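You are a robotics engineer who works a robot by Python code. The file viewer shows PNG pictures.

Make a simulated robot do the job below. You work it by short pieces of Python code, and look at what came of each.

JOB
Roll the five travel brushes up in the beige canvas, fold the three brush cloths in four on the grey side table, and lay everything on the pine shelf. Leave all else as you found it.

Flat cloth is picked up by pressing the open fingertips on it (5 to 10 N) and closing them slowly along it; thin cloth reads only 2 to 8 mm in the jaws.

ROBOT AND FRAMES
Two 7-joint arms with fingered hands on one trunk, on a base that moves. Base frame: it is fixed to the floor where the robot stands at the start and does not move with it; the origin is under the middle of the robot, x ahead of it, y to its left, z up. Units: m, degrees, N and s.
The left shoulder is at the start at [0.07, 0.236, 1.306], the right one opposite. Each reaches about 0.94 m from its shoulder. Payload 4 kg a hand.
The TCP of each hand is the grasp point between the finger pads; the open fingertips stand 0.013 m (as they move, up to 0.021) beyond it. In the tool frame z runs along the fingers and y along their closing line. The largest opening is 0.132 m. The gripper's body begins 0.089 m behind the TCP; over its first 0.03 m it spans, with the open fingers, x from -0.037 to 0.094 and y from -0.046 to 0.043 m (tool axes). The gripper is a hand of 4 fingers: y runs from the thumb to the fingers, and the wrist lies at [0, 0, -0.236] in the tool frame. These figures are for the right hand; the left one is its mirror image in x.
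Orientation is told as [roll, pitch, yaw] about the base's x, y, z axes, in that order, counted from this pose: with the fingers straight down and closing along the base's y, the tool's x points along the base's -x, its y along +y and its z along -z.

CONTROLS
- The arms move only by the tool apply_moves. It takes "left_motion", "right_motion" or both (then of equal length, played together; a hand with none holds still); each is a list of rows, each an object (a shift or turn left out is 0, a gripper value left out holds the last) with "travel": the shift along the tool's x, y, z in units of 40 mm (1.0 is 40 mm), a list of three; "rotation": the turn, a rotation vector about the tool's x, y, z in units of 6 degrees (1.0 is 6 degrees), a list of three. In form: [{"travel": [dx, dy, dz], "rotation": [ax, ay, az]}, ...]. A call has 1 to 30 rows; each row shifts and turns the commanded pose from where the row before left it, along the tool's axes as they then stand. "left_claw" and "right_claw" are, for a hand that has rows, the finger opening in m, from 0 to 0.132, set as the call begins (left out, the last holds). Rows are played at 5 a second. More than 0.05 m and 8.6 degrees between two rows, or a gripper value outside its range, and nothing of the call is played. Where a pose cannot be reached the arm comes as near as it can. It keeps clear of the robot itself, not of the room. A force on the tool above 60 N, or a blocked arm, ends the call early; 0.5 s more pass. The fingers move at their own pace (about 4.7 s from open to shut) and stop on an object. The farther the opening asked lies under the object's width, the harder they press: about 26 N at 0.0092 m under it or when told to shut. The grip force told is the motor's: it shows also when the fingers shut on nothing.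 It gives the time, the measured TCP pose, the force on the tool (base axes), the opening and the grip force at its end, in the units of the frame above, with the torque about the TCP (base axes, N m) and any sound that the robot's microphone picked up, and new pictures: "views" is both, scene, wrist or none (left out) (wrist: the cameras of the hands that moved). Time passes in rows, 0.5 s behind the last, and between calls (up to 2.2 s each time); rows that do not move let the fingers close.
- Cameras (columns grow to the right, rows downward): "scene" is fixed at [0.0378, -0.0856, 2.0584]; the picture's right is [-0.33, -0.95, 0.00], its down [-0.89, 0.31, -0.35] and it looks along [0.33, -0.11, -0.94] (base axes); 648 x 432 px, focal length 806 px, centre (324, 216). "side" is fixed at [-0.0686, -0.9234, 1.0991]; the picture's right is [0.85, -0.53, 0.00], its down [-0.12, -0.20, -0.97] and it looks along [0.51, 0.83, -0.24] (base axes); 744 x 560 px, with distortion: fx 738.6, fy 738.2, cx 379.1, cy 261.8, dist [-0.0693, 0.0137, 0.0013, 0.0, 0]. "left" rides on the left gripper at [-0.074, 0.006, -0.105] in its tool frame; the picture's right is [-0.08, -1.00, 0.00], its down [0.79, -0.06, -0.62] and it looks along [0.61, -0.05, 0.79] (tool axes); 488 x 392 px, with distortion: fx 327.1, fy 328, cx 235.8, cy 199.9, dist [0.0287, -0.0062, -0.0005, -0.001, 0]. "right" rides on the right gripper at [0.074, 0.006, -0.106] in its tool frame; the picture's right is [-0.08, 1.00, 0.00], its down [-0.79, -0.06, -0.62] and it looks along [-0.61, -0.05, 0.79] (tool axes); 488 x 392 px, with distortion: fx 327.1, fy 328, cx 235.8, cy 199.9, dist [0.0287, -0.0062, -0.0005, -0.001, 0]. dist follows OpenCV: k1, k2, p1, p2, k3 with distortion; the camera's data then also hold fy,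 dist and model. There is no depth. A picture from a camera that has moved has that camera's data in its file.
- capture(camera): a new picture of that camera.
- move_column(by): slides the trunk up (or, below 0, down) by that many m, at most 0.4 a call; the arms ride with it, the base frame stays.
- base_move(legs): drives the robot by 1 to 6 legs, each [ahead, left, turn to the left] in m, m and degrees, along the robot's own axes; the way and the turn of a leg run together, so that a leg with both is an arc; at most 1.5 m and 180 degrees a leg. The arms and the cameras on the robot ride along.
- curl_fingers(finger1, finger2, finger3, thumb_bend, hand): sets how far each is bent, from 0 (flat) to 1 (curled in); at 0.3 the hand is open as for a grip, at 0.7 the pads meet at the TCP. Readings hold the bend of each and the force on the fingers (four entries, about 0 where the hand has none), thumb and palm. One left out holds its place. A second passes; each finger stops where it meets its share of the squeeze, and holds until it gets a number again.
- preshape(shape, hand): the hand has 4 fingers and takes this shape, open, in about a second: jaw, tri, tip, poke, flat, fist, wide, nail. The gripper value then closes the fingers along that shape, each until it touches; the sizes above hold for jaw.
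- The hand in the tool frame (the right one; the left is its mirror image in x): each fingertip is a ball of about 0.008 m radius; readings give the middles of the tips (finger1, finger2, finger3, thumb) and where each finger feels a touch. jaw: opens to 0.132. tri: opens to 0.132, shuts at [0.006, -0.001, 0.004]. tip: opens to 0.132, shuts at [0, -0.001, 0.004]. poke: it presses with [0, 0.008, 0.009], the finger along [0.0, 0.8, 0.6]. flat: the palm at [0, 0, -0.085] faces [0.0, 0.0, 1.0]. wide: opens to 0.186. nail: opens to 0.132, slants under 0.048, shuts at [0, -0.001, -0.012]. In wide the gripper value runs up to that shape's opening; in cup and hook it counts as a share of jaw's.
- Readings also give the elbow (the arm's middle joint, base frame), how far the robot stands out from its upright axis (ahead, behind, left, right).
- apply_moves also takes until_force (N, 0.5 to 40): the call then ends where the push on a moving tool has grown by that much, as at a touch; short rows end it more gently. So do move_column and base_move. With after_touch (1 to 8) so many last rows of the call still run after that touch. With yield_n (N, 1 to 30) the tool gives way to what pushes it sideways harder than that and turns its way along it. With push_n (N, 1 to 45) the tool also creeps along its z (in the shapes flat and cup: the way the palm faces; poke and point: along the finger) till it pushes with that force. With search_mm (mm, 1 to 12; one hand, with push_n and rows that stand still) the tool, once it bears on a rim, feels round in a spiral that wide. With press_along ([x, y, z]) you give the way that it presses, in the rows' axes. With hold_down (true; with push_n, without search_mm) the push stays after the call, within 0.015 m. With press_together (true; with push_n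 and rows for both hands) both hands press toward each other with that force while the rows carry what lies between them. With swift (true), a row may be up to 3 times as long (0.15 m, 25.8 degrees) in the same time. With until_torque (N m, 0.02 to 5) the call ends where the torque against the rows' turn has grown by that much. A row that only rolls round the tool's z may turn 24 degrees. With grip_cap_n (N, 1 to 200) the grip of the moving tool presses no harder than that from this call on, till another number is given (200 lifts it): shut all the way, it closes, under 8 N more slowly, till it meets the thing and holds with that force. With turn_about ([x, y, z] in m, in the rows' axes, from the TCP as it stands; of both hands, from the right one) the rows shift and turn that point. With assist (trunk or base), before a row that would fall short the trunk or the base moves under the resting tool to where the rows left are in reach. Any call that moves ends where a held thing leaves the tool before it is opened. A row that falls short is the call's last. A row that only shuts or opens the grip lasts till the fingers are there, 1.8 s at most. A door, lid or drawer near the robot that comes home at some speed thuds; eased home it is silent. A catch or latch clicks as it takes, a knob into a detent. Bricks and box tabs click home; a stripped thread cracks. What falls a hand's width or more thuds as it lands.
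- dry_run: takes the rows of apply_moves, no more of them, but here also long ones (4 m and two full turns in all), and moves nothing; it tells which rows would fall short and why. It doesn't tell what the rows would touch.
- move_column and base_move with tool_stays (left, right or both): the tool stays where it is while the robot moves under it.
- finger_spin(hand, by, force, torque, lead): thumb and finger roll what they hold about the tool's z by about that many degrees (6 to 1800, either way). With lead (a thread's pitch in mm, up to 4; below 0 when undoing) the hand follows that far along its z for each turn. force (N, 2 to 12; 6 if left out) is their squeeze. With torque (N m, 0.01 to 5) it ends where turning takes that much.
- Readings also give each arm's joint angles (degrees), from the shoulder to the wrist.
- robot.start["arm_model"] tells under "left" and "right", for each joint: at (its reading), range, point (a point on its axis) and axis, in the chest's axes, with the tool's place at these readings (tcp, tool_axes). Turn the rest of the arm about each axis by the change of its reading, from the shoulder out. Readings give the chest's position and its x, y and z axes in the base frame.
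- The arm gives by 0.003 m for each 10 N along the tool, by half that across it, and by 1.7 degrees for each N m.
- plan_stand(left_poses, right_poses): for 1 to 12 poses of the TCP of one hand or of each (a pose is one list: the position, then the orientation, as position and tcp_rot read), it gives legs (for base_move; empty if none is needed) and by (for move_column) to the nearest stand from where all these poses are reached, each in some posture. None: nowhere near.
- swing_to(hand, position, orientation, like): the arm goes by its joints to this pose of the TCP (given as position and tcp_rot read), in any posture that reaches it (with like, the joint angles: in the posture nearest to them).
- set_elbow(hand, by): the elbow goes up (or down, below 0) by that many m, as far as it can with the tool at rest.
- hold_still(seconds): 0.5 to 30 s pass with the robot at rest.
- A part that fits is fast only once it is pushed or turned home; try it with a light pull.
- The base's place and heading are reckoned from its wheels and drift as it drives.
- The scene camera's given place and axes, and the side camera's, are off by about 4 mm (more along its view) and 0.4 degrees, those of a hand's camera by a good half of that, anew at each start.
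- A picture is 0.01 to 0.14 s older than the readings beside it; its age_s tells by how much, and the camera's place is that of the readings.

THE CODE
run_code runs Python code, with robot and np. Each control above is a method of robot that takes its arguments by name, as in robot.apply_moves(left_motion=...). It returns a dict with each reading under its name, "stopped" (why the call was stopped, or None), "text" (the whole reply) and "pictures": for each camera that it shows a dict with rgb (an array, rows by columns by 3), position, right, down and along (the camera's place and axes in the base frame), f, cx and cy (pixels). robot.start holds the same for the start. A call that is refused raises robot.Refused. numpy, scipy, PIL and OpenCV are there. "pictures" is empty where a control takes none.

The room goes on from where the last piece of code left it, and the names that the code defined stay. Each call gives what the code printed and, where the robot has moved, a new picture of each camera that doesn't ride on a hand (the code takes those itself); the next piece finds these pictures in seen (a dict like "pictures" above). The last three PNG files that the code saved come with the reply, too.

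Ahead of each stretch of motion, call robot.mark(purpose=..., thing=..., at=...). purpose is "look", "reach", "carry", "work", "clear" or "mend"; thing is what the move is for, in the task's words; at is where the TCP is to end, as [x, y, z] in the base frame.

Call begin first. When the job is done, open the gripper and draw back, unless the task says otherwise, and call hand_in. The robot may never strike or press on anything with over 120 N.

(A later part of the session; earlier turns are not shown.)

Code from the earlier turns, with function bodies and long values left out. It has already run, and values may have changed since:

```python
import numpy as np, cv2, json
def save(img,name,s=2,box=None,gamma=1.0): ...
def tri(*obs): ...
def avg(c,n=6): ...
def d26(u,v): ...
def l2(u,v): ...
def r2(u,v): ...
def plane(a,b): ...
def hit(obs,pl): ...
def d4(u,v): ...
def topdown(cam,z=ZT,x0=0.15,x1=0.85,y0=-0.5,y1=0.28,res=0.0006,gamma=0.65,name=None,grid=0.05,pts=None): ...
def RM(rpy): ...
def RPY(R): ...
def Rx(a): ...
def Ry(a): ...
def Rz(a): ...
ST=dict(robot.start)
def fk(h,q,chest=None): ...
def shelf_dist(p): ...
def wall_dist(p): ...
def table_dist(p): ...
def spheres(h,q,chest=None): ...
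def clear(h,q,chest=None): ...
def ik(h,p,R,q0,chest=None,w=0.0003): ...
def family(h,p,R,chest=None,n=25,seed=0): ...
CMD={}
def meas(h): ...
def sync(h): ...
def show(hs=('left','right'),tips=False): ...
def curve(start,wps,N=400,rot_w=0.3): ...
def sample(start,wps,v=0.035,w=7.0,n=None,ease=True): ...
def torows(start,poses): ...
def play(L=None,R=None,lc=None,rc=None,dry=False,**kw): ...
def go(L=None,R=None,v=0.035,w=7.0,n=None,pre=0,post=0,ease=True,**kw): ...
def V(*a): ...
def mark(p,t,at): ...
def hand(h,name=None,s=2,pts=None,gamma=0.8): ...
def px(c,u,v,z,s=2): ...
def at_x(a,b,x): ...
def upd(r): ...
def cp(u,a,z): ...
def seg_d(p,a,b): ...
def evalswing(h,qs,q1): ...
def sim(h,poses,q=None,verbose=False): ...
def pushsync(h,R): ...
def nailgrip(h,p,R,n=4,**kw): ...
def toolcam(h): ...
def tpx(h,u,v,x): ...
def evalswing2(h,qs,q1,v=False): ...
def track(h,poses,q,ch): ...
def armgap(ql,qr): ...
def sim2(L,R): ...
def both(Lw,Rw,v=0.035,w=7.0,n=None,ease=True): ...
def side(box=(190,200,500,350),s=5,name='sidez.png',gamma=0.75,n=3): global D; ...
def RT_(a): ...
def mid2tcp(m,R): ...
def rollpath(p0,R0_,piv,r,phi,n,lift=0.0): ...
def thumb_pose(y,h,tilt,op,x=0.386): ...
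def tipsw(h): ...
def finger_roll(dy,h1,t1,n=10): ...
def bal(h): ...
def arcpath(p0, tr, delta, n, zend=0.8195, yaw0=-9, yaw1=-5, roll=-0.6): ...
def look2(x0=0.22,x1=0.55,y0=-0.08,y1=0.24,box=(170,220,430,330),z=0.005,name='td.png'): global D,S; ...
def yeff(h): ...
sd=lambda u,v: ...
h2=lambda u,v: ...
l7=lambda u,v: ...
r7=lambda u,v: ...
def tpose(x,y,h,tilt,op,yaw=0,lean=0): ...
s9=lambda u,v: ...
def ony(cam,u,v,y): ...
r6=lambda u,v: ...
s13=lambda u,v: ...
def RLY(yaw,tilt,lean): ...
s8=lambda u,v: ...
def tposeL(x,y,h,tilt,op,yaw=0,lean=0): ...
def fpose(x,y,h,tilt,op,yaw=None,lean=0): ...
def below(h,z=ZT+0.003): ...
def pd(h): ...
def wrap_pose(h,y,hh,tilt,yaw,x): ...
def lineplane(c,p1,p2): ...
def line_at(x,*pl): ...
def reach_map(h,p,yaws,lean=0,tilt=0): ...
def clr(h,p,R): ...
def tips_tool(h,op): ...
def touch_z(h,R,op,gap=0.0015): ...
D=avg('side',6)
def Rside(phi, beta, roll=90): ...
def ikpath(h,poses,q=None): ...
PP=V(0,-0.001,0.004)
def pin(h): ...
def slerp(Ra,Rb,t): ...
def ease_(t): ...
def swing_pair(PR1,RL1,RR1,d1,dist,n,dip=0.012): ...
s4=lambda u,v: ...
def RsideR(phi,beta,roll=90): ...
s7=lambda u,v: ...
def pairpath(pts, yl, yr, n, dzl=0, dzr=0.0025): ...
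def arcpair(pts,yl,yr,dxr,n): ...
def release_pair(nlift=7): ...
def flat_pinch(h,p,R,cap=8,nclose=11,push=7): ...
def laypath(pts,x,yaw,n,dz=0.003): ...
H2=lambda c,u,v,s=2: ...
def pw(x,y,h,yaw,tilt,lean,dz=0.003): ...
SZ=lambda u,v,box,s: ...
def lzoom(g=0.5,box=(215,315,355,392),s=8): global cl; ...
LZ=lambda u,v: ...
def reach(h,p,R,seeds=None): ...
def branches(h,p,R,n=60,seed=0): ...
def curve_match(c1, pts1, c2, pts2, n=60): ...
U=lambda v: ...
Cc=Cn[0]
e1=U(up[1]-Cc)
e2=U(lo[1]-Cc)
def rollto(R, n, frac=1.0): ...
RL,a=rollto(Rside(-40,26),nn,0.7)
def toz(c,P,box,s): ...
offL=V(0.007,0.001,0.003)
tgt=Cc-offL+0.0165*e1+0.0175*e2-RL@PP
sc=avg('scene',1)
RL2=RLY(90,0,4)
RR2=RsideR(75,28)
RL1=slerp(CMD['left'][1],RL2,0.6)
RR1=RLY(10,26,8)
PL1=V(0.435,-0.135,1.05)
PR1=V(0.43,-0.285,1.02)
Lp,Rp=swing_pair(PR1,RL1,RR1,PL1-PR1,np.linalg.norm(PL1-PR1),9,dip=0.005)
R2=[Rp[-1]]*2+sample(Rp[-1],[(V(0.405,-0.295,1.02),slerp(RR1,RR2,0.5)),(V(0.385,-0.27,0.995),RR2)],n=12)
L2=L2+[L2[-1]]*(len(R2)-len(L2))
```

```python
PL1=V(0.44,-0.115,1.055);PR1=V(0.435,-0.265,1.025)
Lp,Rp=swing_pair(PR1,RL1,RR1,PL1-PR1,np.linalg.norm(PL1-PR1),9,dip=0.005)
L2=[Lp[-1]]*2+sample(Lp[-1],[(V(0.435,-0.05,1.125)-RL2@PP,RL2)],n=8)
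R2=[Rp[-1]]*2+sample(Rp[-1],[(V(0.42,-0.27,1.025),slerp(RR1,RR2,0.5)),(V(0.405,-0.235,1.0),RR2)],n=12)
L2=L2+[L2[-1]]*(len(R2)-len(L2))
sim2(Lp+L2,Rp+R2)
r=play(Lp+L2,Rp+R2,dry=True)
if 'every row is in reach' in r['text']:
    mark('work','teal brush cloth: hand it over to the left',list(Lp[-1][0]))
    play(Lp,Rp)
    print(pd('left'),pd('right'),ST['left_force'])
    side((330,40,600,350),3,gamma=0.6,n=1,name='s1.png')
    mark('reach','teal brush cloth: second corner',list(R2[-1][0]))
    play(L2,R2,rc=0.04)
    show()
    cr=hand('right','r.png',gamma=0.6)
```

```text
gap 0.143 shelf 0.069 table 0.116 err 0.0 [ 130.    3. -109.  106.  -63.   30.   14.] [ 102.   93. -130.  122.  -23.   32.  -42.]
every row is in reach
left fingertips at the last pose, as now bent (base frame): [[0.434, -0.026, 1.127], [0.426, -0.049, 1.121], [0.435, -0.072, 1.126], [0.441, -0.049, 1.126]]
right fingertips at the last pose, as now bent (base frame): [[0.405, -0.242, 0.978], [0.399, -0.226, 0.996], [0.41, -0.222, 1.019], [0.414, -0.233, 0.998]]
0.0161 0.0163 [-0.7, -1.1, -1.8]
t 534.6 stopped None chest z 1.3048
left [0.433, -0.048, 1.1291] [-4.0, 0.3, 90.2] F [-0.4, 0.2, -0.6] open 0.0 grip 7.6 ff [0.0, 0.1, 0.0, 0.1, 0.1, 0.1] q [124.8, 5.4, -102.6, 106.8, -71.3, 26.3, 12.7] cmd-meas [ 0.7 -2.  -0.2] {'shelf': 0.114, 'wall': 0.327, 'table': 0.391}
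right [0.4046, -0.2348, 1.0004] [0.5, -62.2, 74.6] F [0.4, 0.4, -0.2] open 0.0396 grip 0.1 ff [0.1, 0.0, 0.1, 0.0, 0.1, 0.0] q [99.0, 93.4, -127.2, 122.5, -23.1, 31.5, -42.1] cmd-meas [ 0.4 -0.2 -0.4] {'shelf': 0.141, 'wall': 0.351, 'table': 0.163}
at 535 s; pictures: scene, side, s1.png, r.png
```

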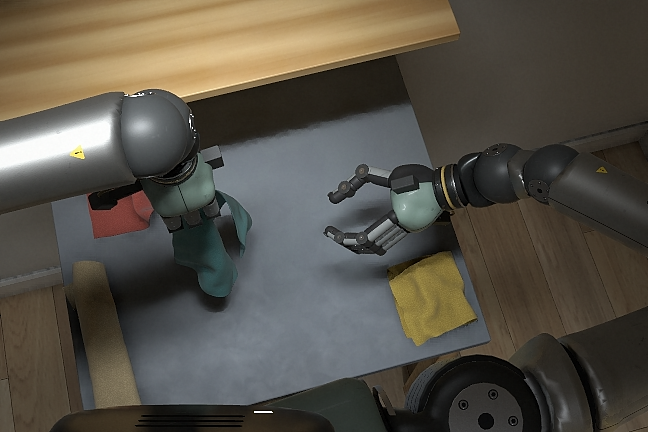

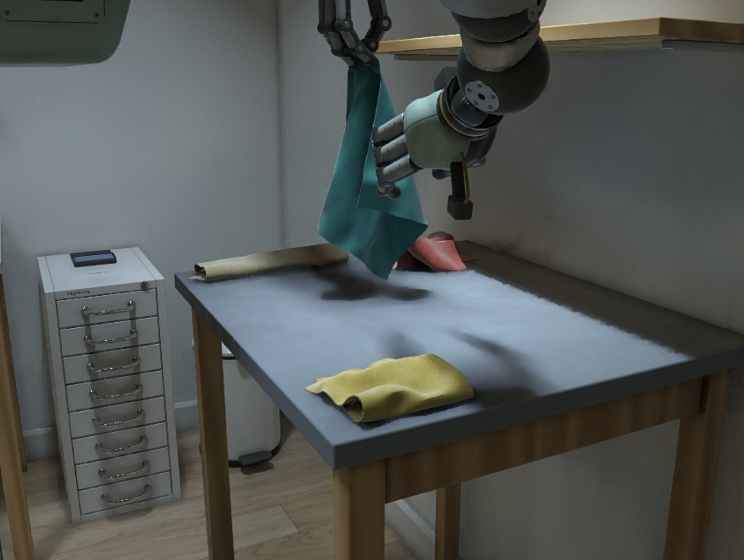

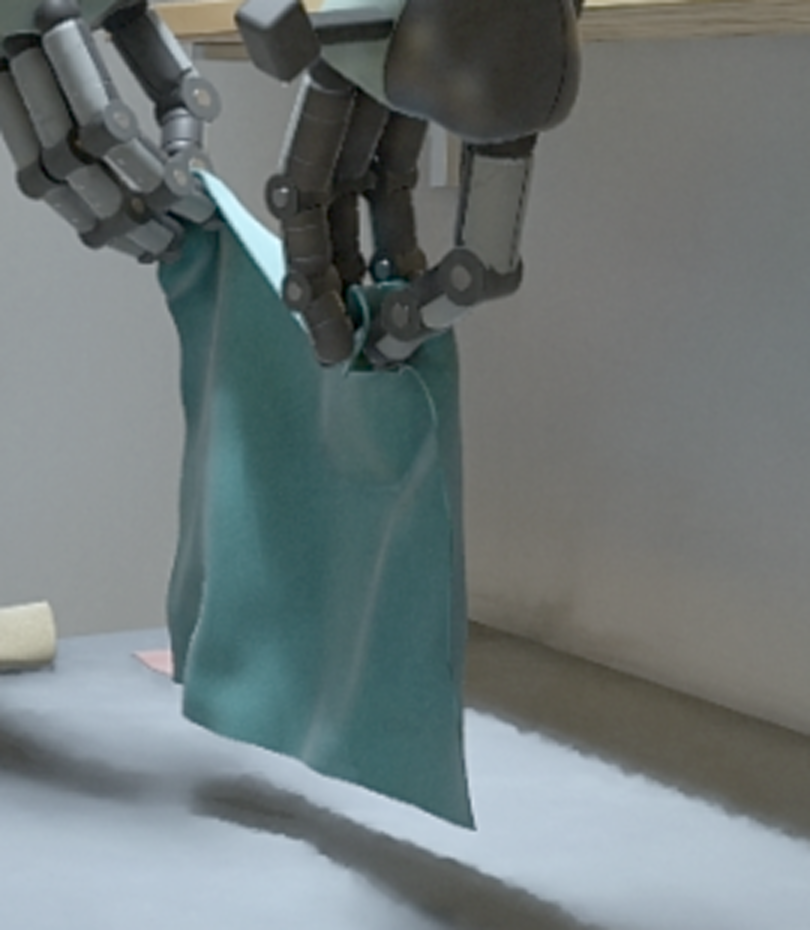

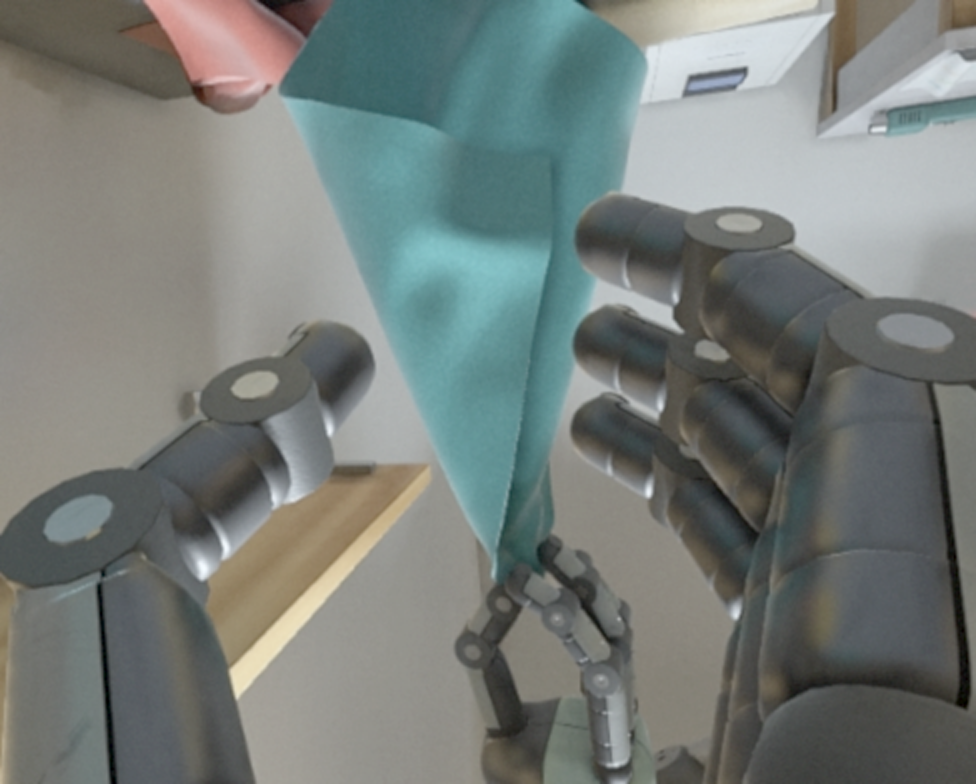

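```python
cr=hand('right','r.png',gamma=0.7)
side((300,50,450,300),4,gamma=0.5,n=1)
sc=avg('scene',1);save(sc['rgb'],'scz.png',8,box=(150,180,280,310),gamma=0.6)
```

```text
at 538 s; pictures: r.png, sidez.png, scz.png
```

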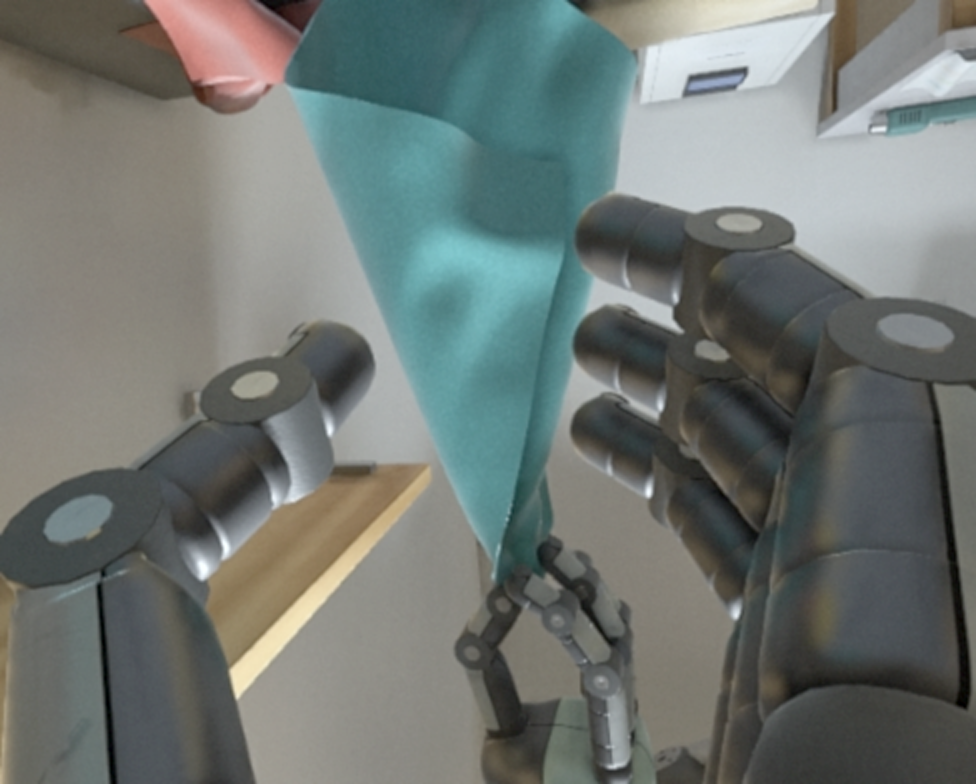

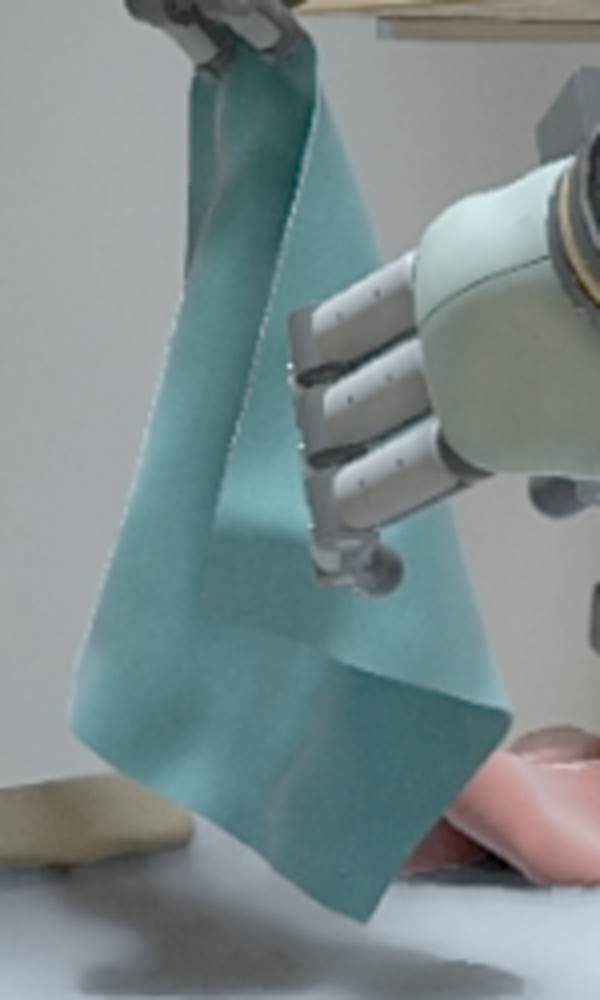

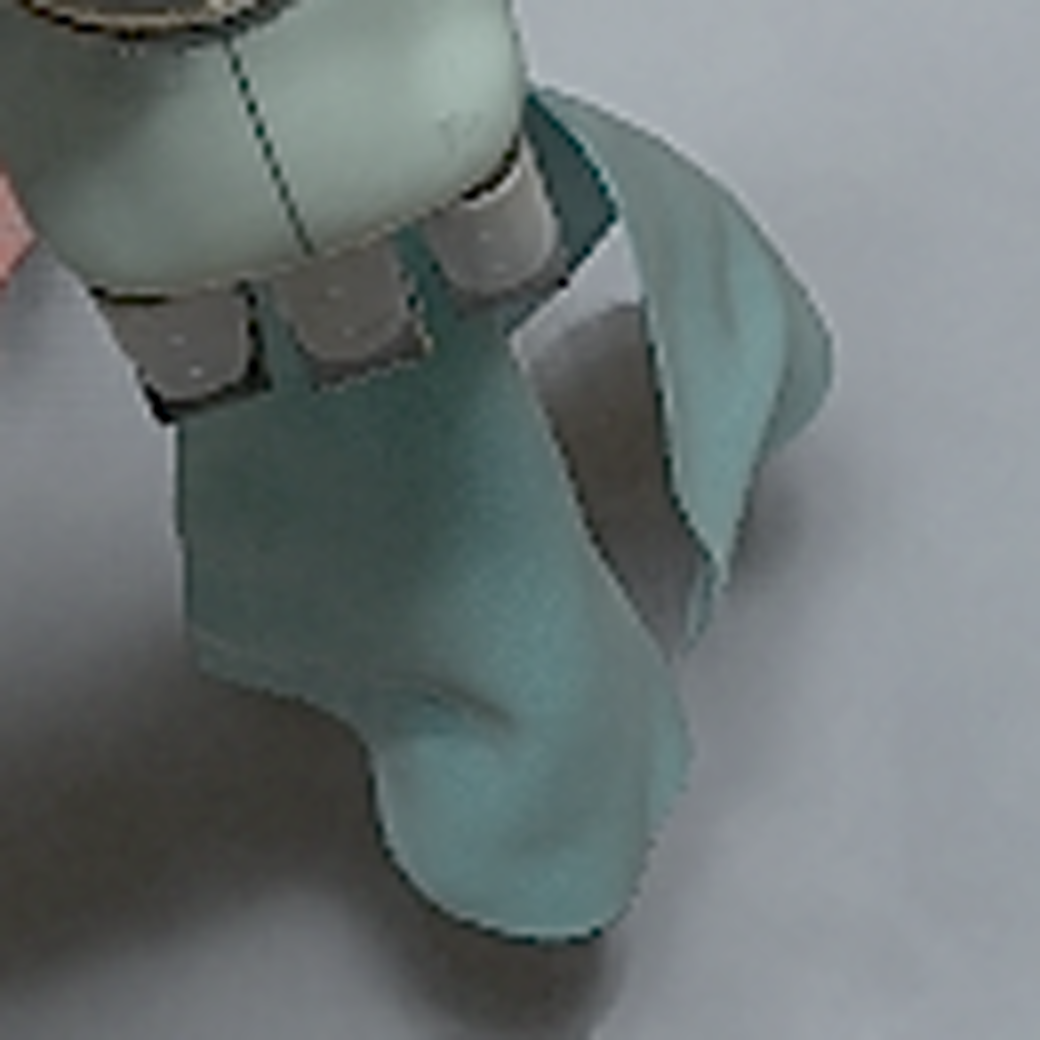

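```python
bs=(300,50);bc=(150,180)
print('corner',tri((D,*SZ(197,622,bs,4)),(sc,*SZ(690,650,bc,8))),tri(H2(cr,565,163),(sc,*SZ(690,650,bc,8))),tri(H2(cr,565,163),(D,*SZ(197,622,bs,4))))
h2p=lambda L:[((u+.5)/2-.5,(v+.5)/2-.5) for u,v in L]
print('upper');up=curve_match(cr,h2p([(562,240),(552,300),(538,380),(520,460)]),sc,[SZ(u,v,bc,8) for u,v in ((690,650),(712,565),(675,500),(655,380),(640,280),(615,200),(560,110))])
print('lower');lo=curve_match(cr,h2p([(520,155),(480,143),(440,121),(360,100)]),sc,[SZ(u,v,bc,8) for u,v in ((690,650),(725,585),(760,470),(810,425),(832,370),(815,300),(760,220),(690,155),(620,115),(540,85))])
print('body fold tip',tri((D,*SZ(72,728,bs,4)),(sc,*SZ(560,938,bc,8))),tri((D,*SZ(72,728,bs,4)),H2(cr,637,58)))
print('far fold tip',tri((D,*SZ(512,715,bs,4)),H2(cr,286,85)))
print('low corner',tri((D,*SZ(368,920,bs,4)),(sc,*SZ(690,745,bc,8))),pin('left'))
```

```text
corner (array([ 0.4078, -0.0778,  0.9409]), [0.0, 0.0]) (array([ 0.4076, -0.0777,  0.9405]), [0.0003, 0.0003]) (array([ 0.4071, -0.0789,  0.9408]), [0.0003, 0.0003])
upper
   (array([ 0.4087, -0.0844,  0.9707]), [0.0001, 0.0001])
   (array([ 0.4141, -0.0842,  0.9945]), [0.0, 0.0])
   (array([ 0.4215, -0.0859,  1.0276]), [0.0001, 0.0001])
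   (array([ 0.4307, -0.0892,  1.062 ]), [0.0001, 0.0001])
lower
   (array([ 0.4231, -0.0903,  0.9373]), [0.0001, 0.0001])
   (array([ 0.4369, -0.0983,  0.9324]), [0.0002, 0.0002])
   (array([ 0.448 , -0.1121,  0.9257]), [0.0004, 0.0004])
   (array([ 0.4752, -0.1199,  0.9162]), [0.0003, 0.0003])
body fold tip (array([ 0.3776, -0.0395,  0.9011]), [0.0022, 0.0022]) (array([ 0.3795, -0.0422,  0.899 ]), [0.0029, 0.0029])
far fold tip (array([ 0.5046, -0.1219,  0.9071]), [0.0004, 0.0004])
low corner (array([ 0.4474, -0.0816,  0.8275]), [0.0225, 0.0225]) [ 0.435 -0.05   1.125]
at 538 s; pictures: none, as the robot has not moved
```

```python
PLh=V(0.43,-0.06,1.125)
RL3=Rz(60)@RL2
Cp=PLh+Rz(60)@(V(0.4076,-0.078,0.941)-V(0.435,-0.05,1.125))
RR3=RsideR(73,24)
Qp=Cp+0.016*Rz(60)@(V(0.12,-0.12,0.985)+V(0.80,-0.56,-0.23))
so=Qp-0.075*RR3[:,2]-RR3@PP
Lp,Rp=both([(PLh-RL3@PP,RL3)],[(so,RR3)],n=12)
sim2(Lp,Rp)
r=play(Lp,Rp,dry=True)
if 'every row is in reach' in r['text']:
    mark('reach','teal brush cloth: second corner',list(Qp))
    play(Lp,Rp)
    show()
```

```text
gap 0.185 shelf 0.108 table 0.137 err 0.0 [120.  -0. -99.  99. -81.  27.  68.] [  92.   79. -131.  122.   -3.   22.  -35.]
every row is in reach
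left fingertips at the last pose, as now bent (base frame): [[0.41, -0.046, 1.127], [0.425, -0.066, 1.12], [0.45, -0.069, 1.126], [0.432, -0.053, 1.126]]
right fingertips at the last pose, as now bent (base frame): [[0.407, -0.155, 0.963], [0.41, -0.146, 0.984], [0.412, -0.138, 1.005], [0.465, -0.164, 0.984]]
t 541.6 stopped None chest z 1.3054
left [0.4289, -0.0594, 1.1295] [-3.9, 0.2, 150.1] F [-0.2, 0.7, -0.6] open 0.0 grip 7.5 ff [0.1, 0.0, 0.0, 0.0, 0.0, 0.0] q [127.7, -0.2, -105.9, 102.3, -70.0, 32.0, 72.3] cmd-meas [ 0.5 -1.7 -0.6] {'shelf': 0.114, 'wall': 0.326, 'table': 0.391}
right [0.4353, -0.1588, 0.9857] [-0.3, -66.1, 73.4] F [0.2, 0.2, 0.0] open 0.0396 grip 0.1 ff [0.0, 0.0, 0.0, 0.0, 0.1, 0.0] q [84.0, 80.2, -121.7, 122.6, -5.1, 21.6, -35.8] cmd-meas [-0.  -0.3 -0.5] {'shelf': 0.136, 'wall': 0.331, 'table': 0.139}
at 542 s; pictures: scene, side
```

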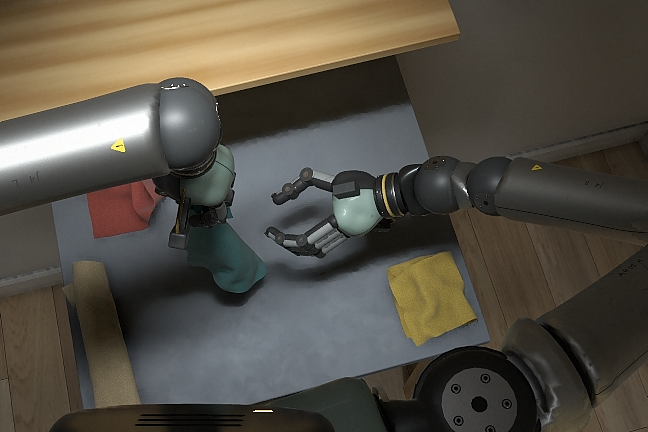

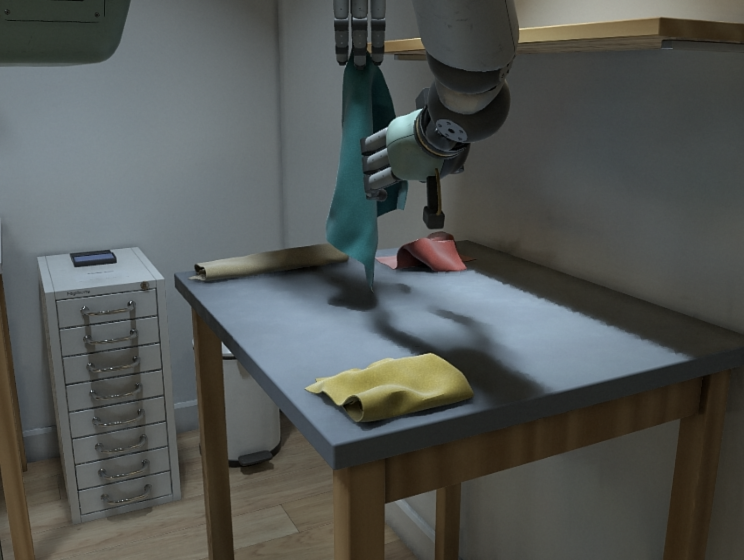

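```python
cr=hand('right','r.png',gamma=0.7,pts=np.array([Cp,Qp]))
side((300,50,450,300),4,gamma=0.5,n=1)
sc=avg('scene',1);save(sc['rgb'],'scz.png',7,box=(160,160,320,310),gamma=0.6)
```

```text
at 544 s; pictures: r.png, sidez.png, scz.png
```

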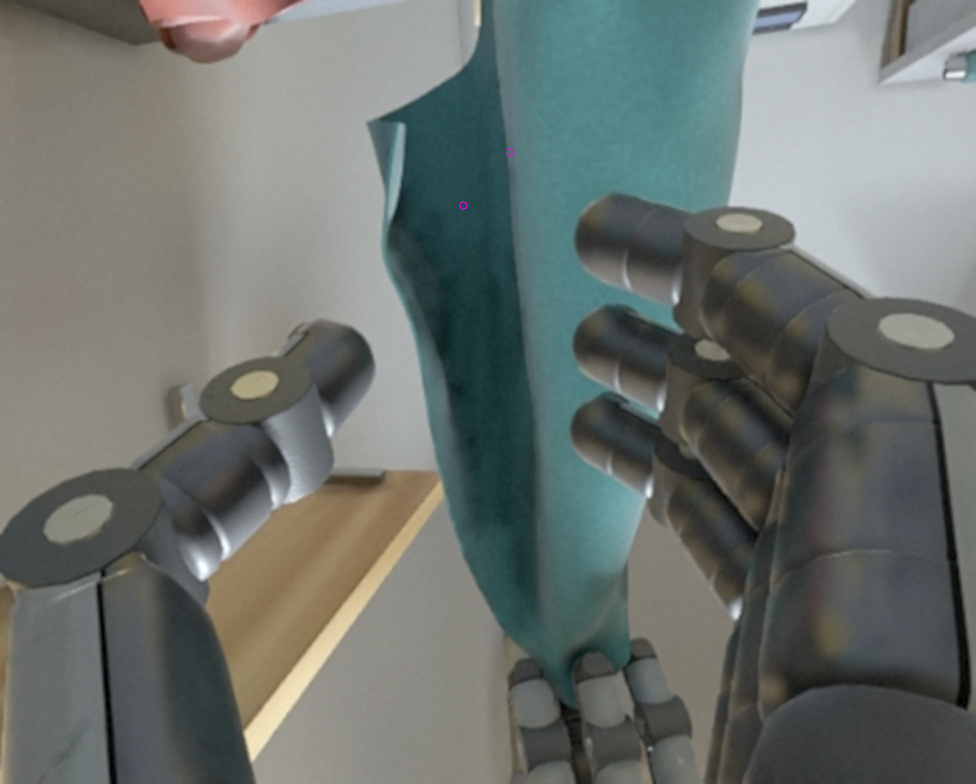

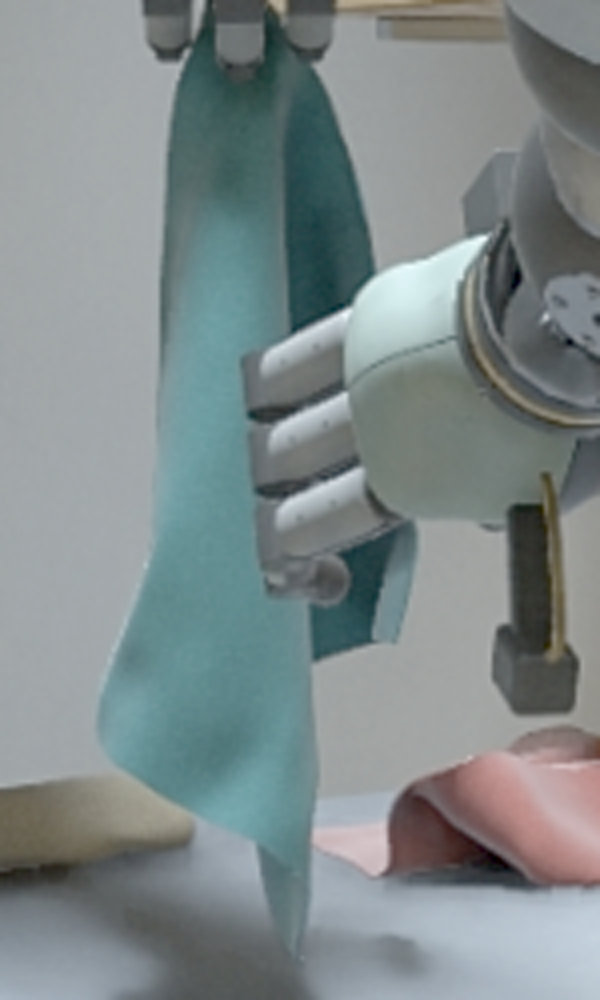

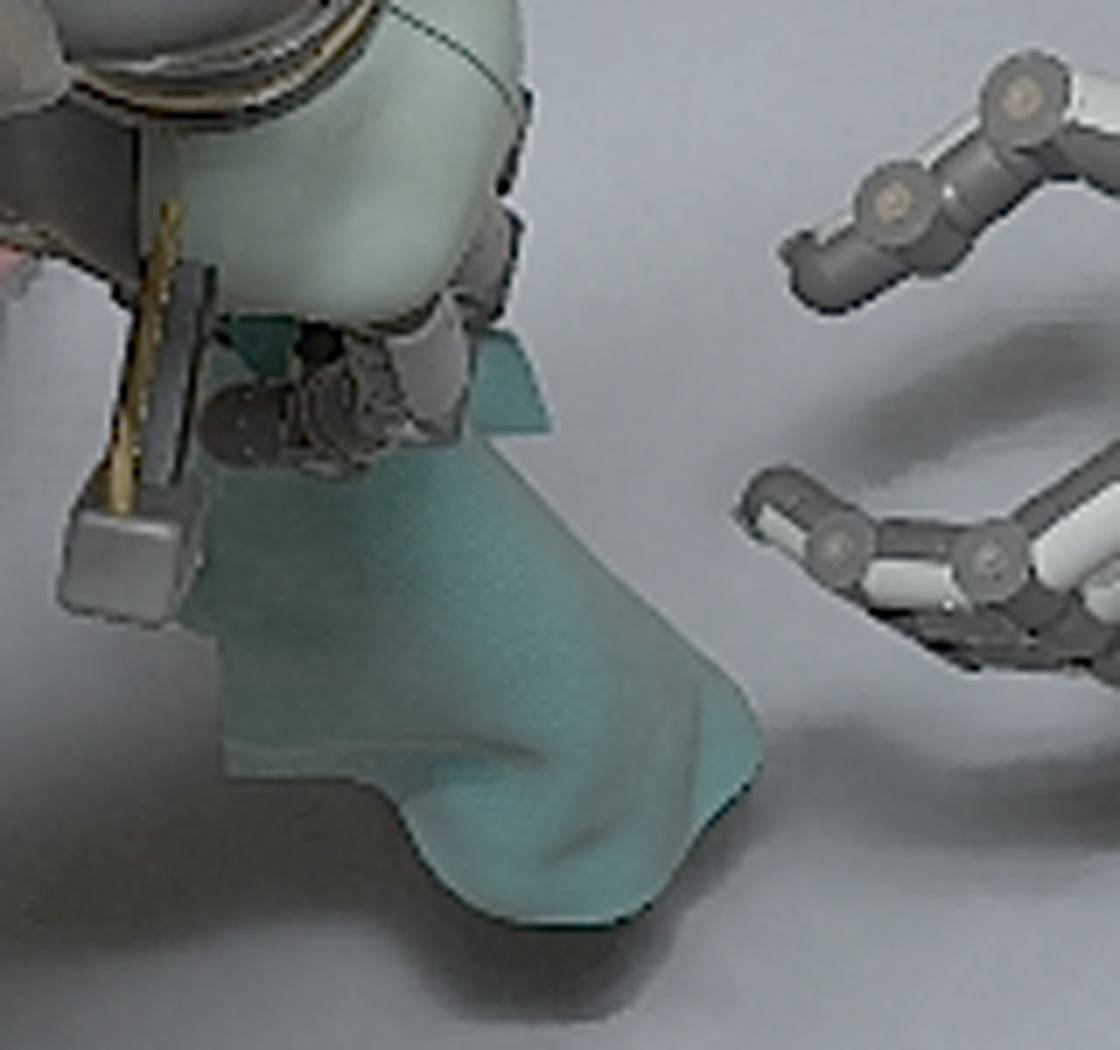

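```python
bs=(300,50);bc=(160,160)
print('corner',tri((D,*SZ(374,640,bs,4)),(sc,*SZ(550,432,bc,7))),tri(H2(cr,403,123),(sc,*SZ(550,432,bc,7))),tri(H2(cr,403,123),(D,*SZ(374,640,bs,4))))
print('bend',tri(H2(cr,367,123),(D,*SZ(398,640,bs,4))))
print('upper');up=curve_match(cr,h2p([(403,170),(388,240),(418,330),(440,460)]),D,[SZ(u,v,bs,4) for u,v in ((374,640),(383,580),(400,520),(400,430),(375,270),(350,140))])
print('body',tri(H2(cr,505,130),(D,*SZ(312,640,bs,4))))
cr=hand('right','r.png',gamma=0.7)
sc=avg('scene',1);save(sc['rgb'],'scz.png',7,box=(160,160,320,310),gamma=0.6)
```

```text
corner (array([ 0.4665, -0.098 ,  0.933 ]), [0.0017, 0.0017]) (array([ 0.4697, -0.099 ,  0.9304]), [0.0006, 0.0006]) (array([ 0.4838, -0.0682,  0.926 ]), [0.0007, 0.0007])
bend (array([ 0.5056, -0.0503,  0.9214]), [0.0007, 0.0007])
upper
   (array([ 0.483 , -0.0729,  0.9396]), [0.0004, 0.0004])
   (array([ 0.4944, -0.0652,  0.9612]), [0.0003, 0.0003])
   (array([ 0.4646, -0.1138,  0.9856]), [0.0003, 0.0003])
   (array([ 0.4653, -0.1052,  1.0266]), [0.0001, 0.0001])
body (array([ 0.4426, -0.0941,  0.9345]), [0.0004, 0.0004])
at 546 s; pictures: r.png, scz.png
```

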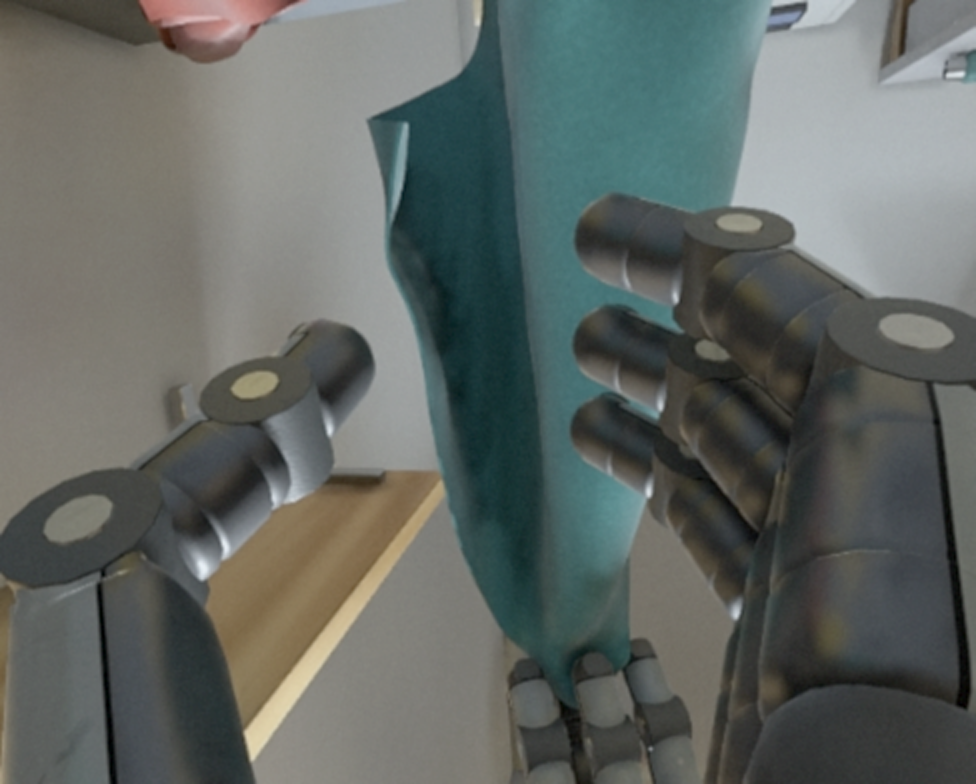

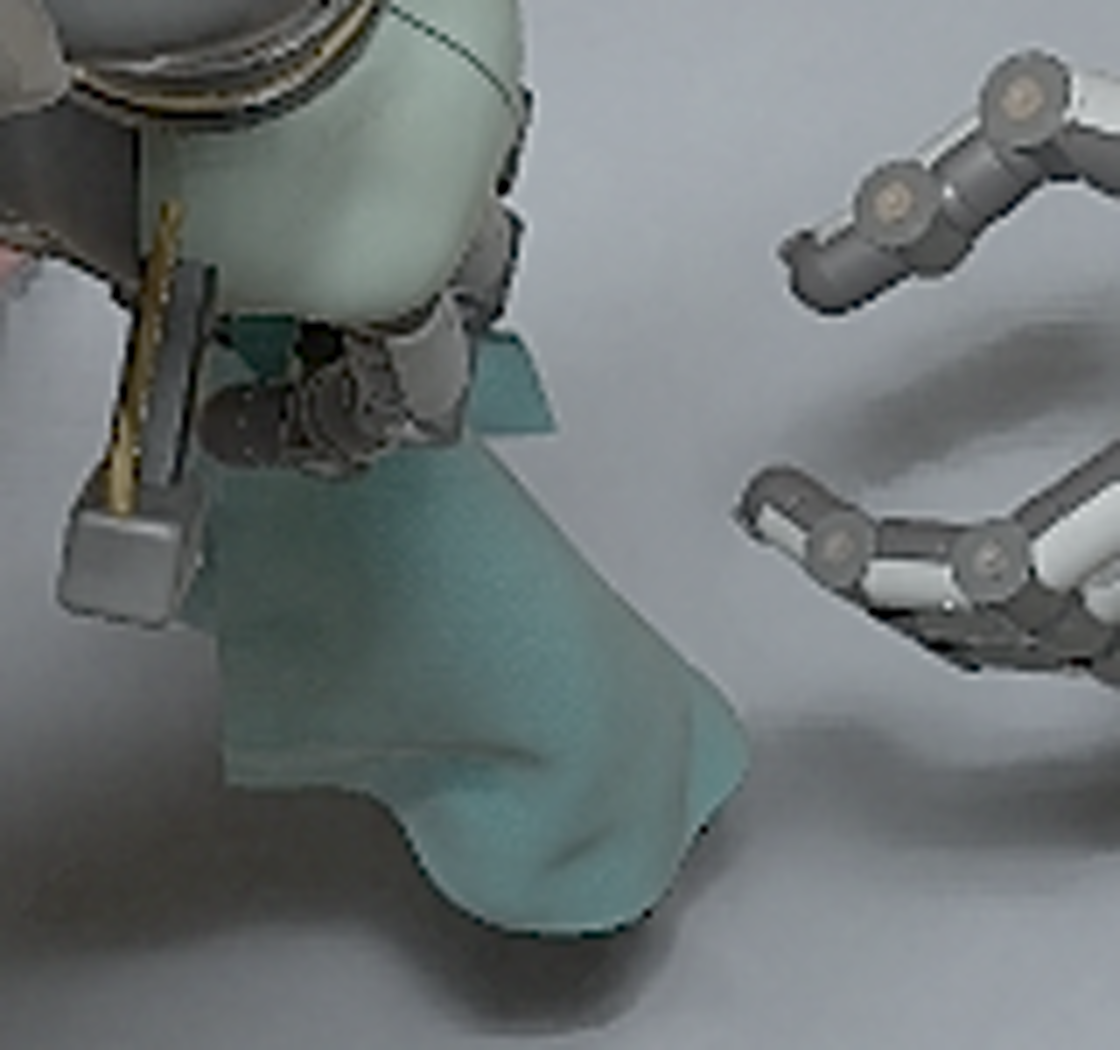

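```python
Cc=V(0.469,-0.099,0.931);e1=U([0.1,0.05,0.99]);e2=U([0.5,0.84,-0.2])
RR4=RsideR(79,18)
Q=Cc+0.016*(e1+e2)
tgt=Q-RR4@PP-0.004*RR4[:,1]
so=tgt-0.036*RR4[:,2]
W=sample(CMD['right'],[(so,RR4)],n=6)
r=play(R=W+sample(W[-1],[(tgt,RR4)],n=3),dry=True)
mark('reach','teal brush cloth: second corner',list(tgt))
play(R=W,rc=0.032)
show(['right'])
cr=hand('right','r.png',gamma=0.7,pts=np.array([Cc,Q]))
sc=avg('scene',1);save(sc['rgb'],'scz.png',7,box=(160,160,320,310),gamma=0.6)
```

```text
every row is in reach
right fingertips at the last pose, as now bent (base frame): [[0.453, -0.086, 0.922], [0.454, -0.079, 0.944], [0.455, -0.072, 0.966], [0.511, -0.091, 0.944]]
t 547.9 stopped None chest z 1.3055
right [0.4743, -0.1224, 0.9565] [0.2, -72.2, 78.7] F [0.2, 0.3, 0.2] open 0.0333 grip 0.1 ff [0.1, 0.1, 0.1, 0.0, 0.1, 0.0] q [76.4, 66.2, -119.8, 108.6, 5.4, 30.4, -34.1] cmd-meas [ 0.  -0.2 -0.4] {'shelf': 0.117, 'wall': 0.285, 'table': 0.096}
at 548 s; pictures: scene, side, r.png, scz.png
```

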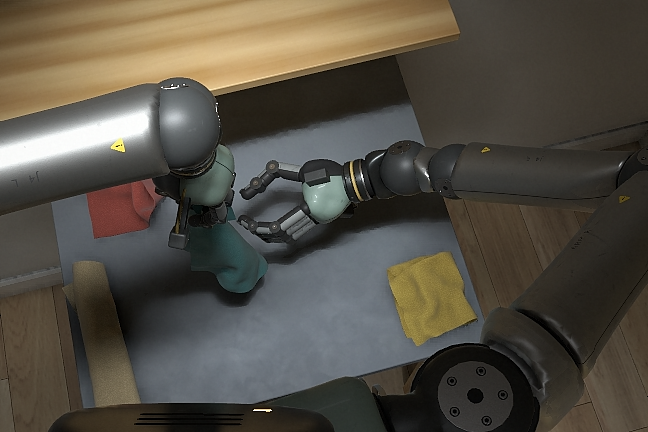

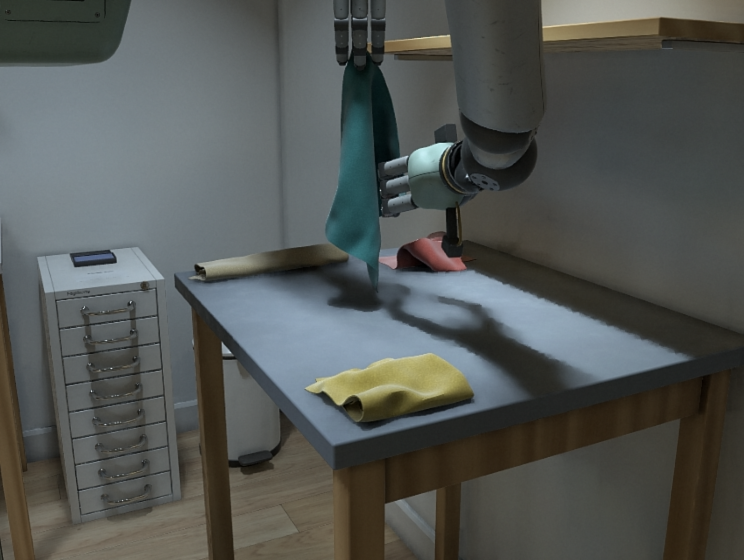

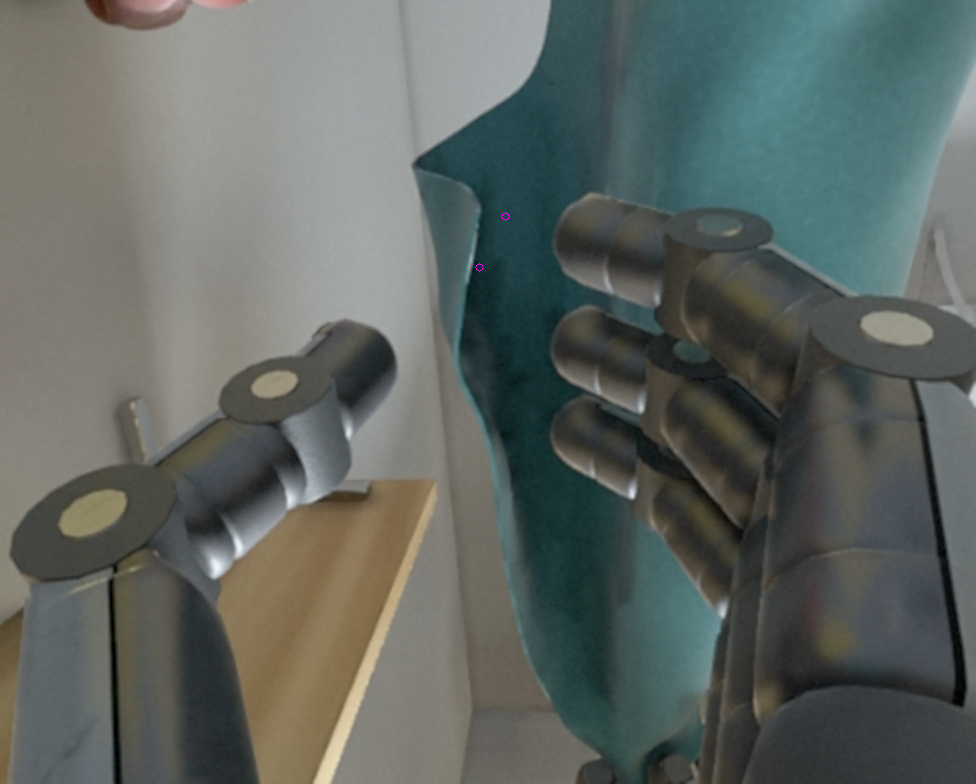

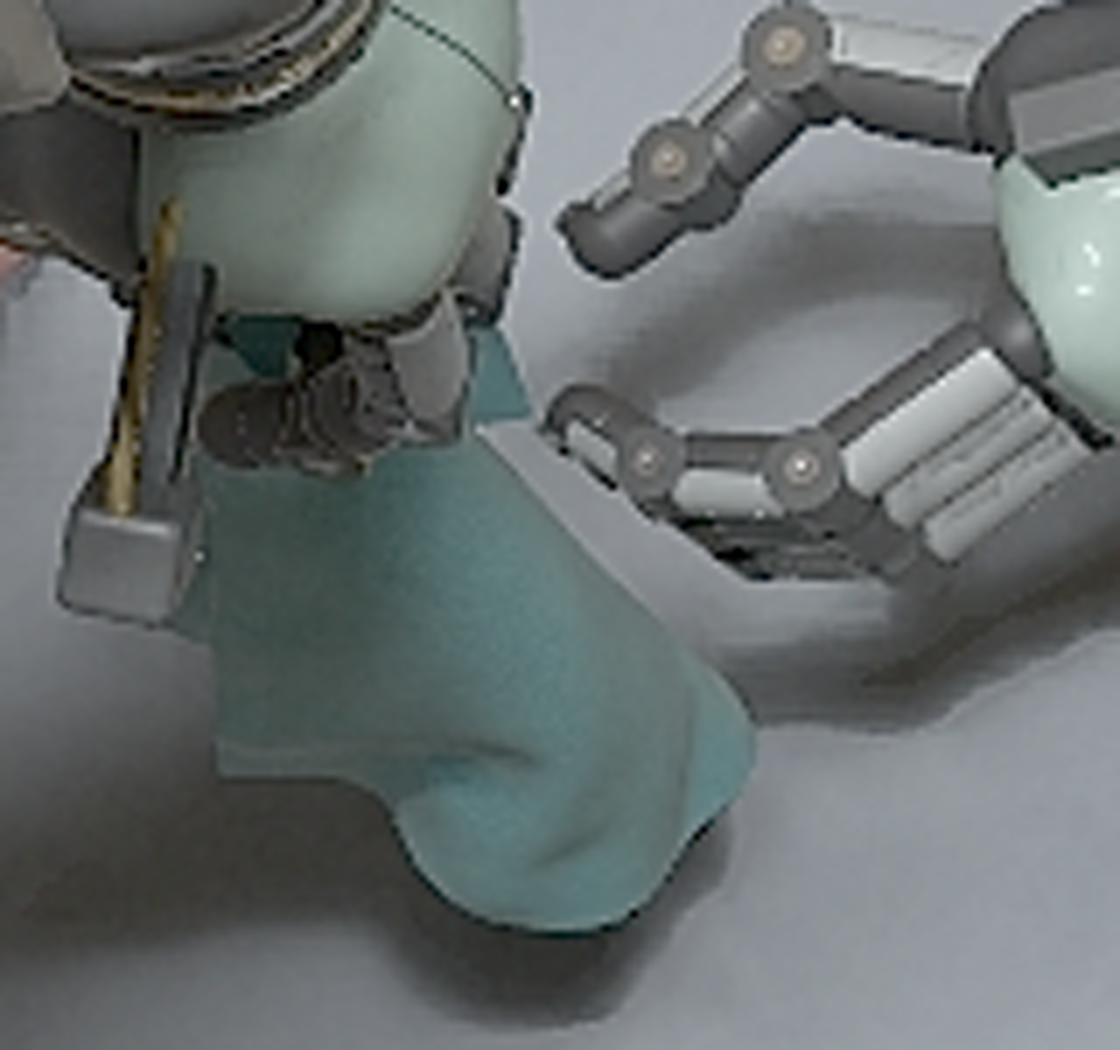

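```python
Cn=tri(H2(cr,479,205),(sc,*SZ(532,415,bc,7)));print(Cn)
Cc=0.6*Cn[0]+0.4*Cc
tgt=Cc+0.016*e1+0.018*e2-RR4@PP-0.001*RR4[:,1]
go(R=[(tgt,RR4)],n=5)
cr=hand('right','r.png',gamma=0.6)
sc=avg('scene',1);save(sc['rgb'],'scz.png',7,box=(160,160,320,310),gamma=0.6)
```

```text
(array([ 0.4749, -0.0963,  0.9285]), [0.0001, 0.0001])
at 550 s; pictures: scene, side, r.png, scz.png
```

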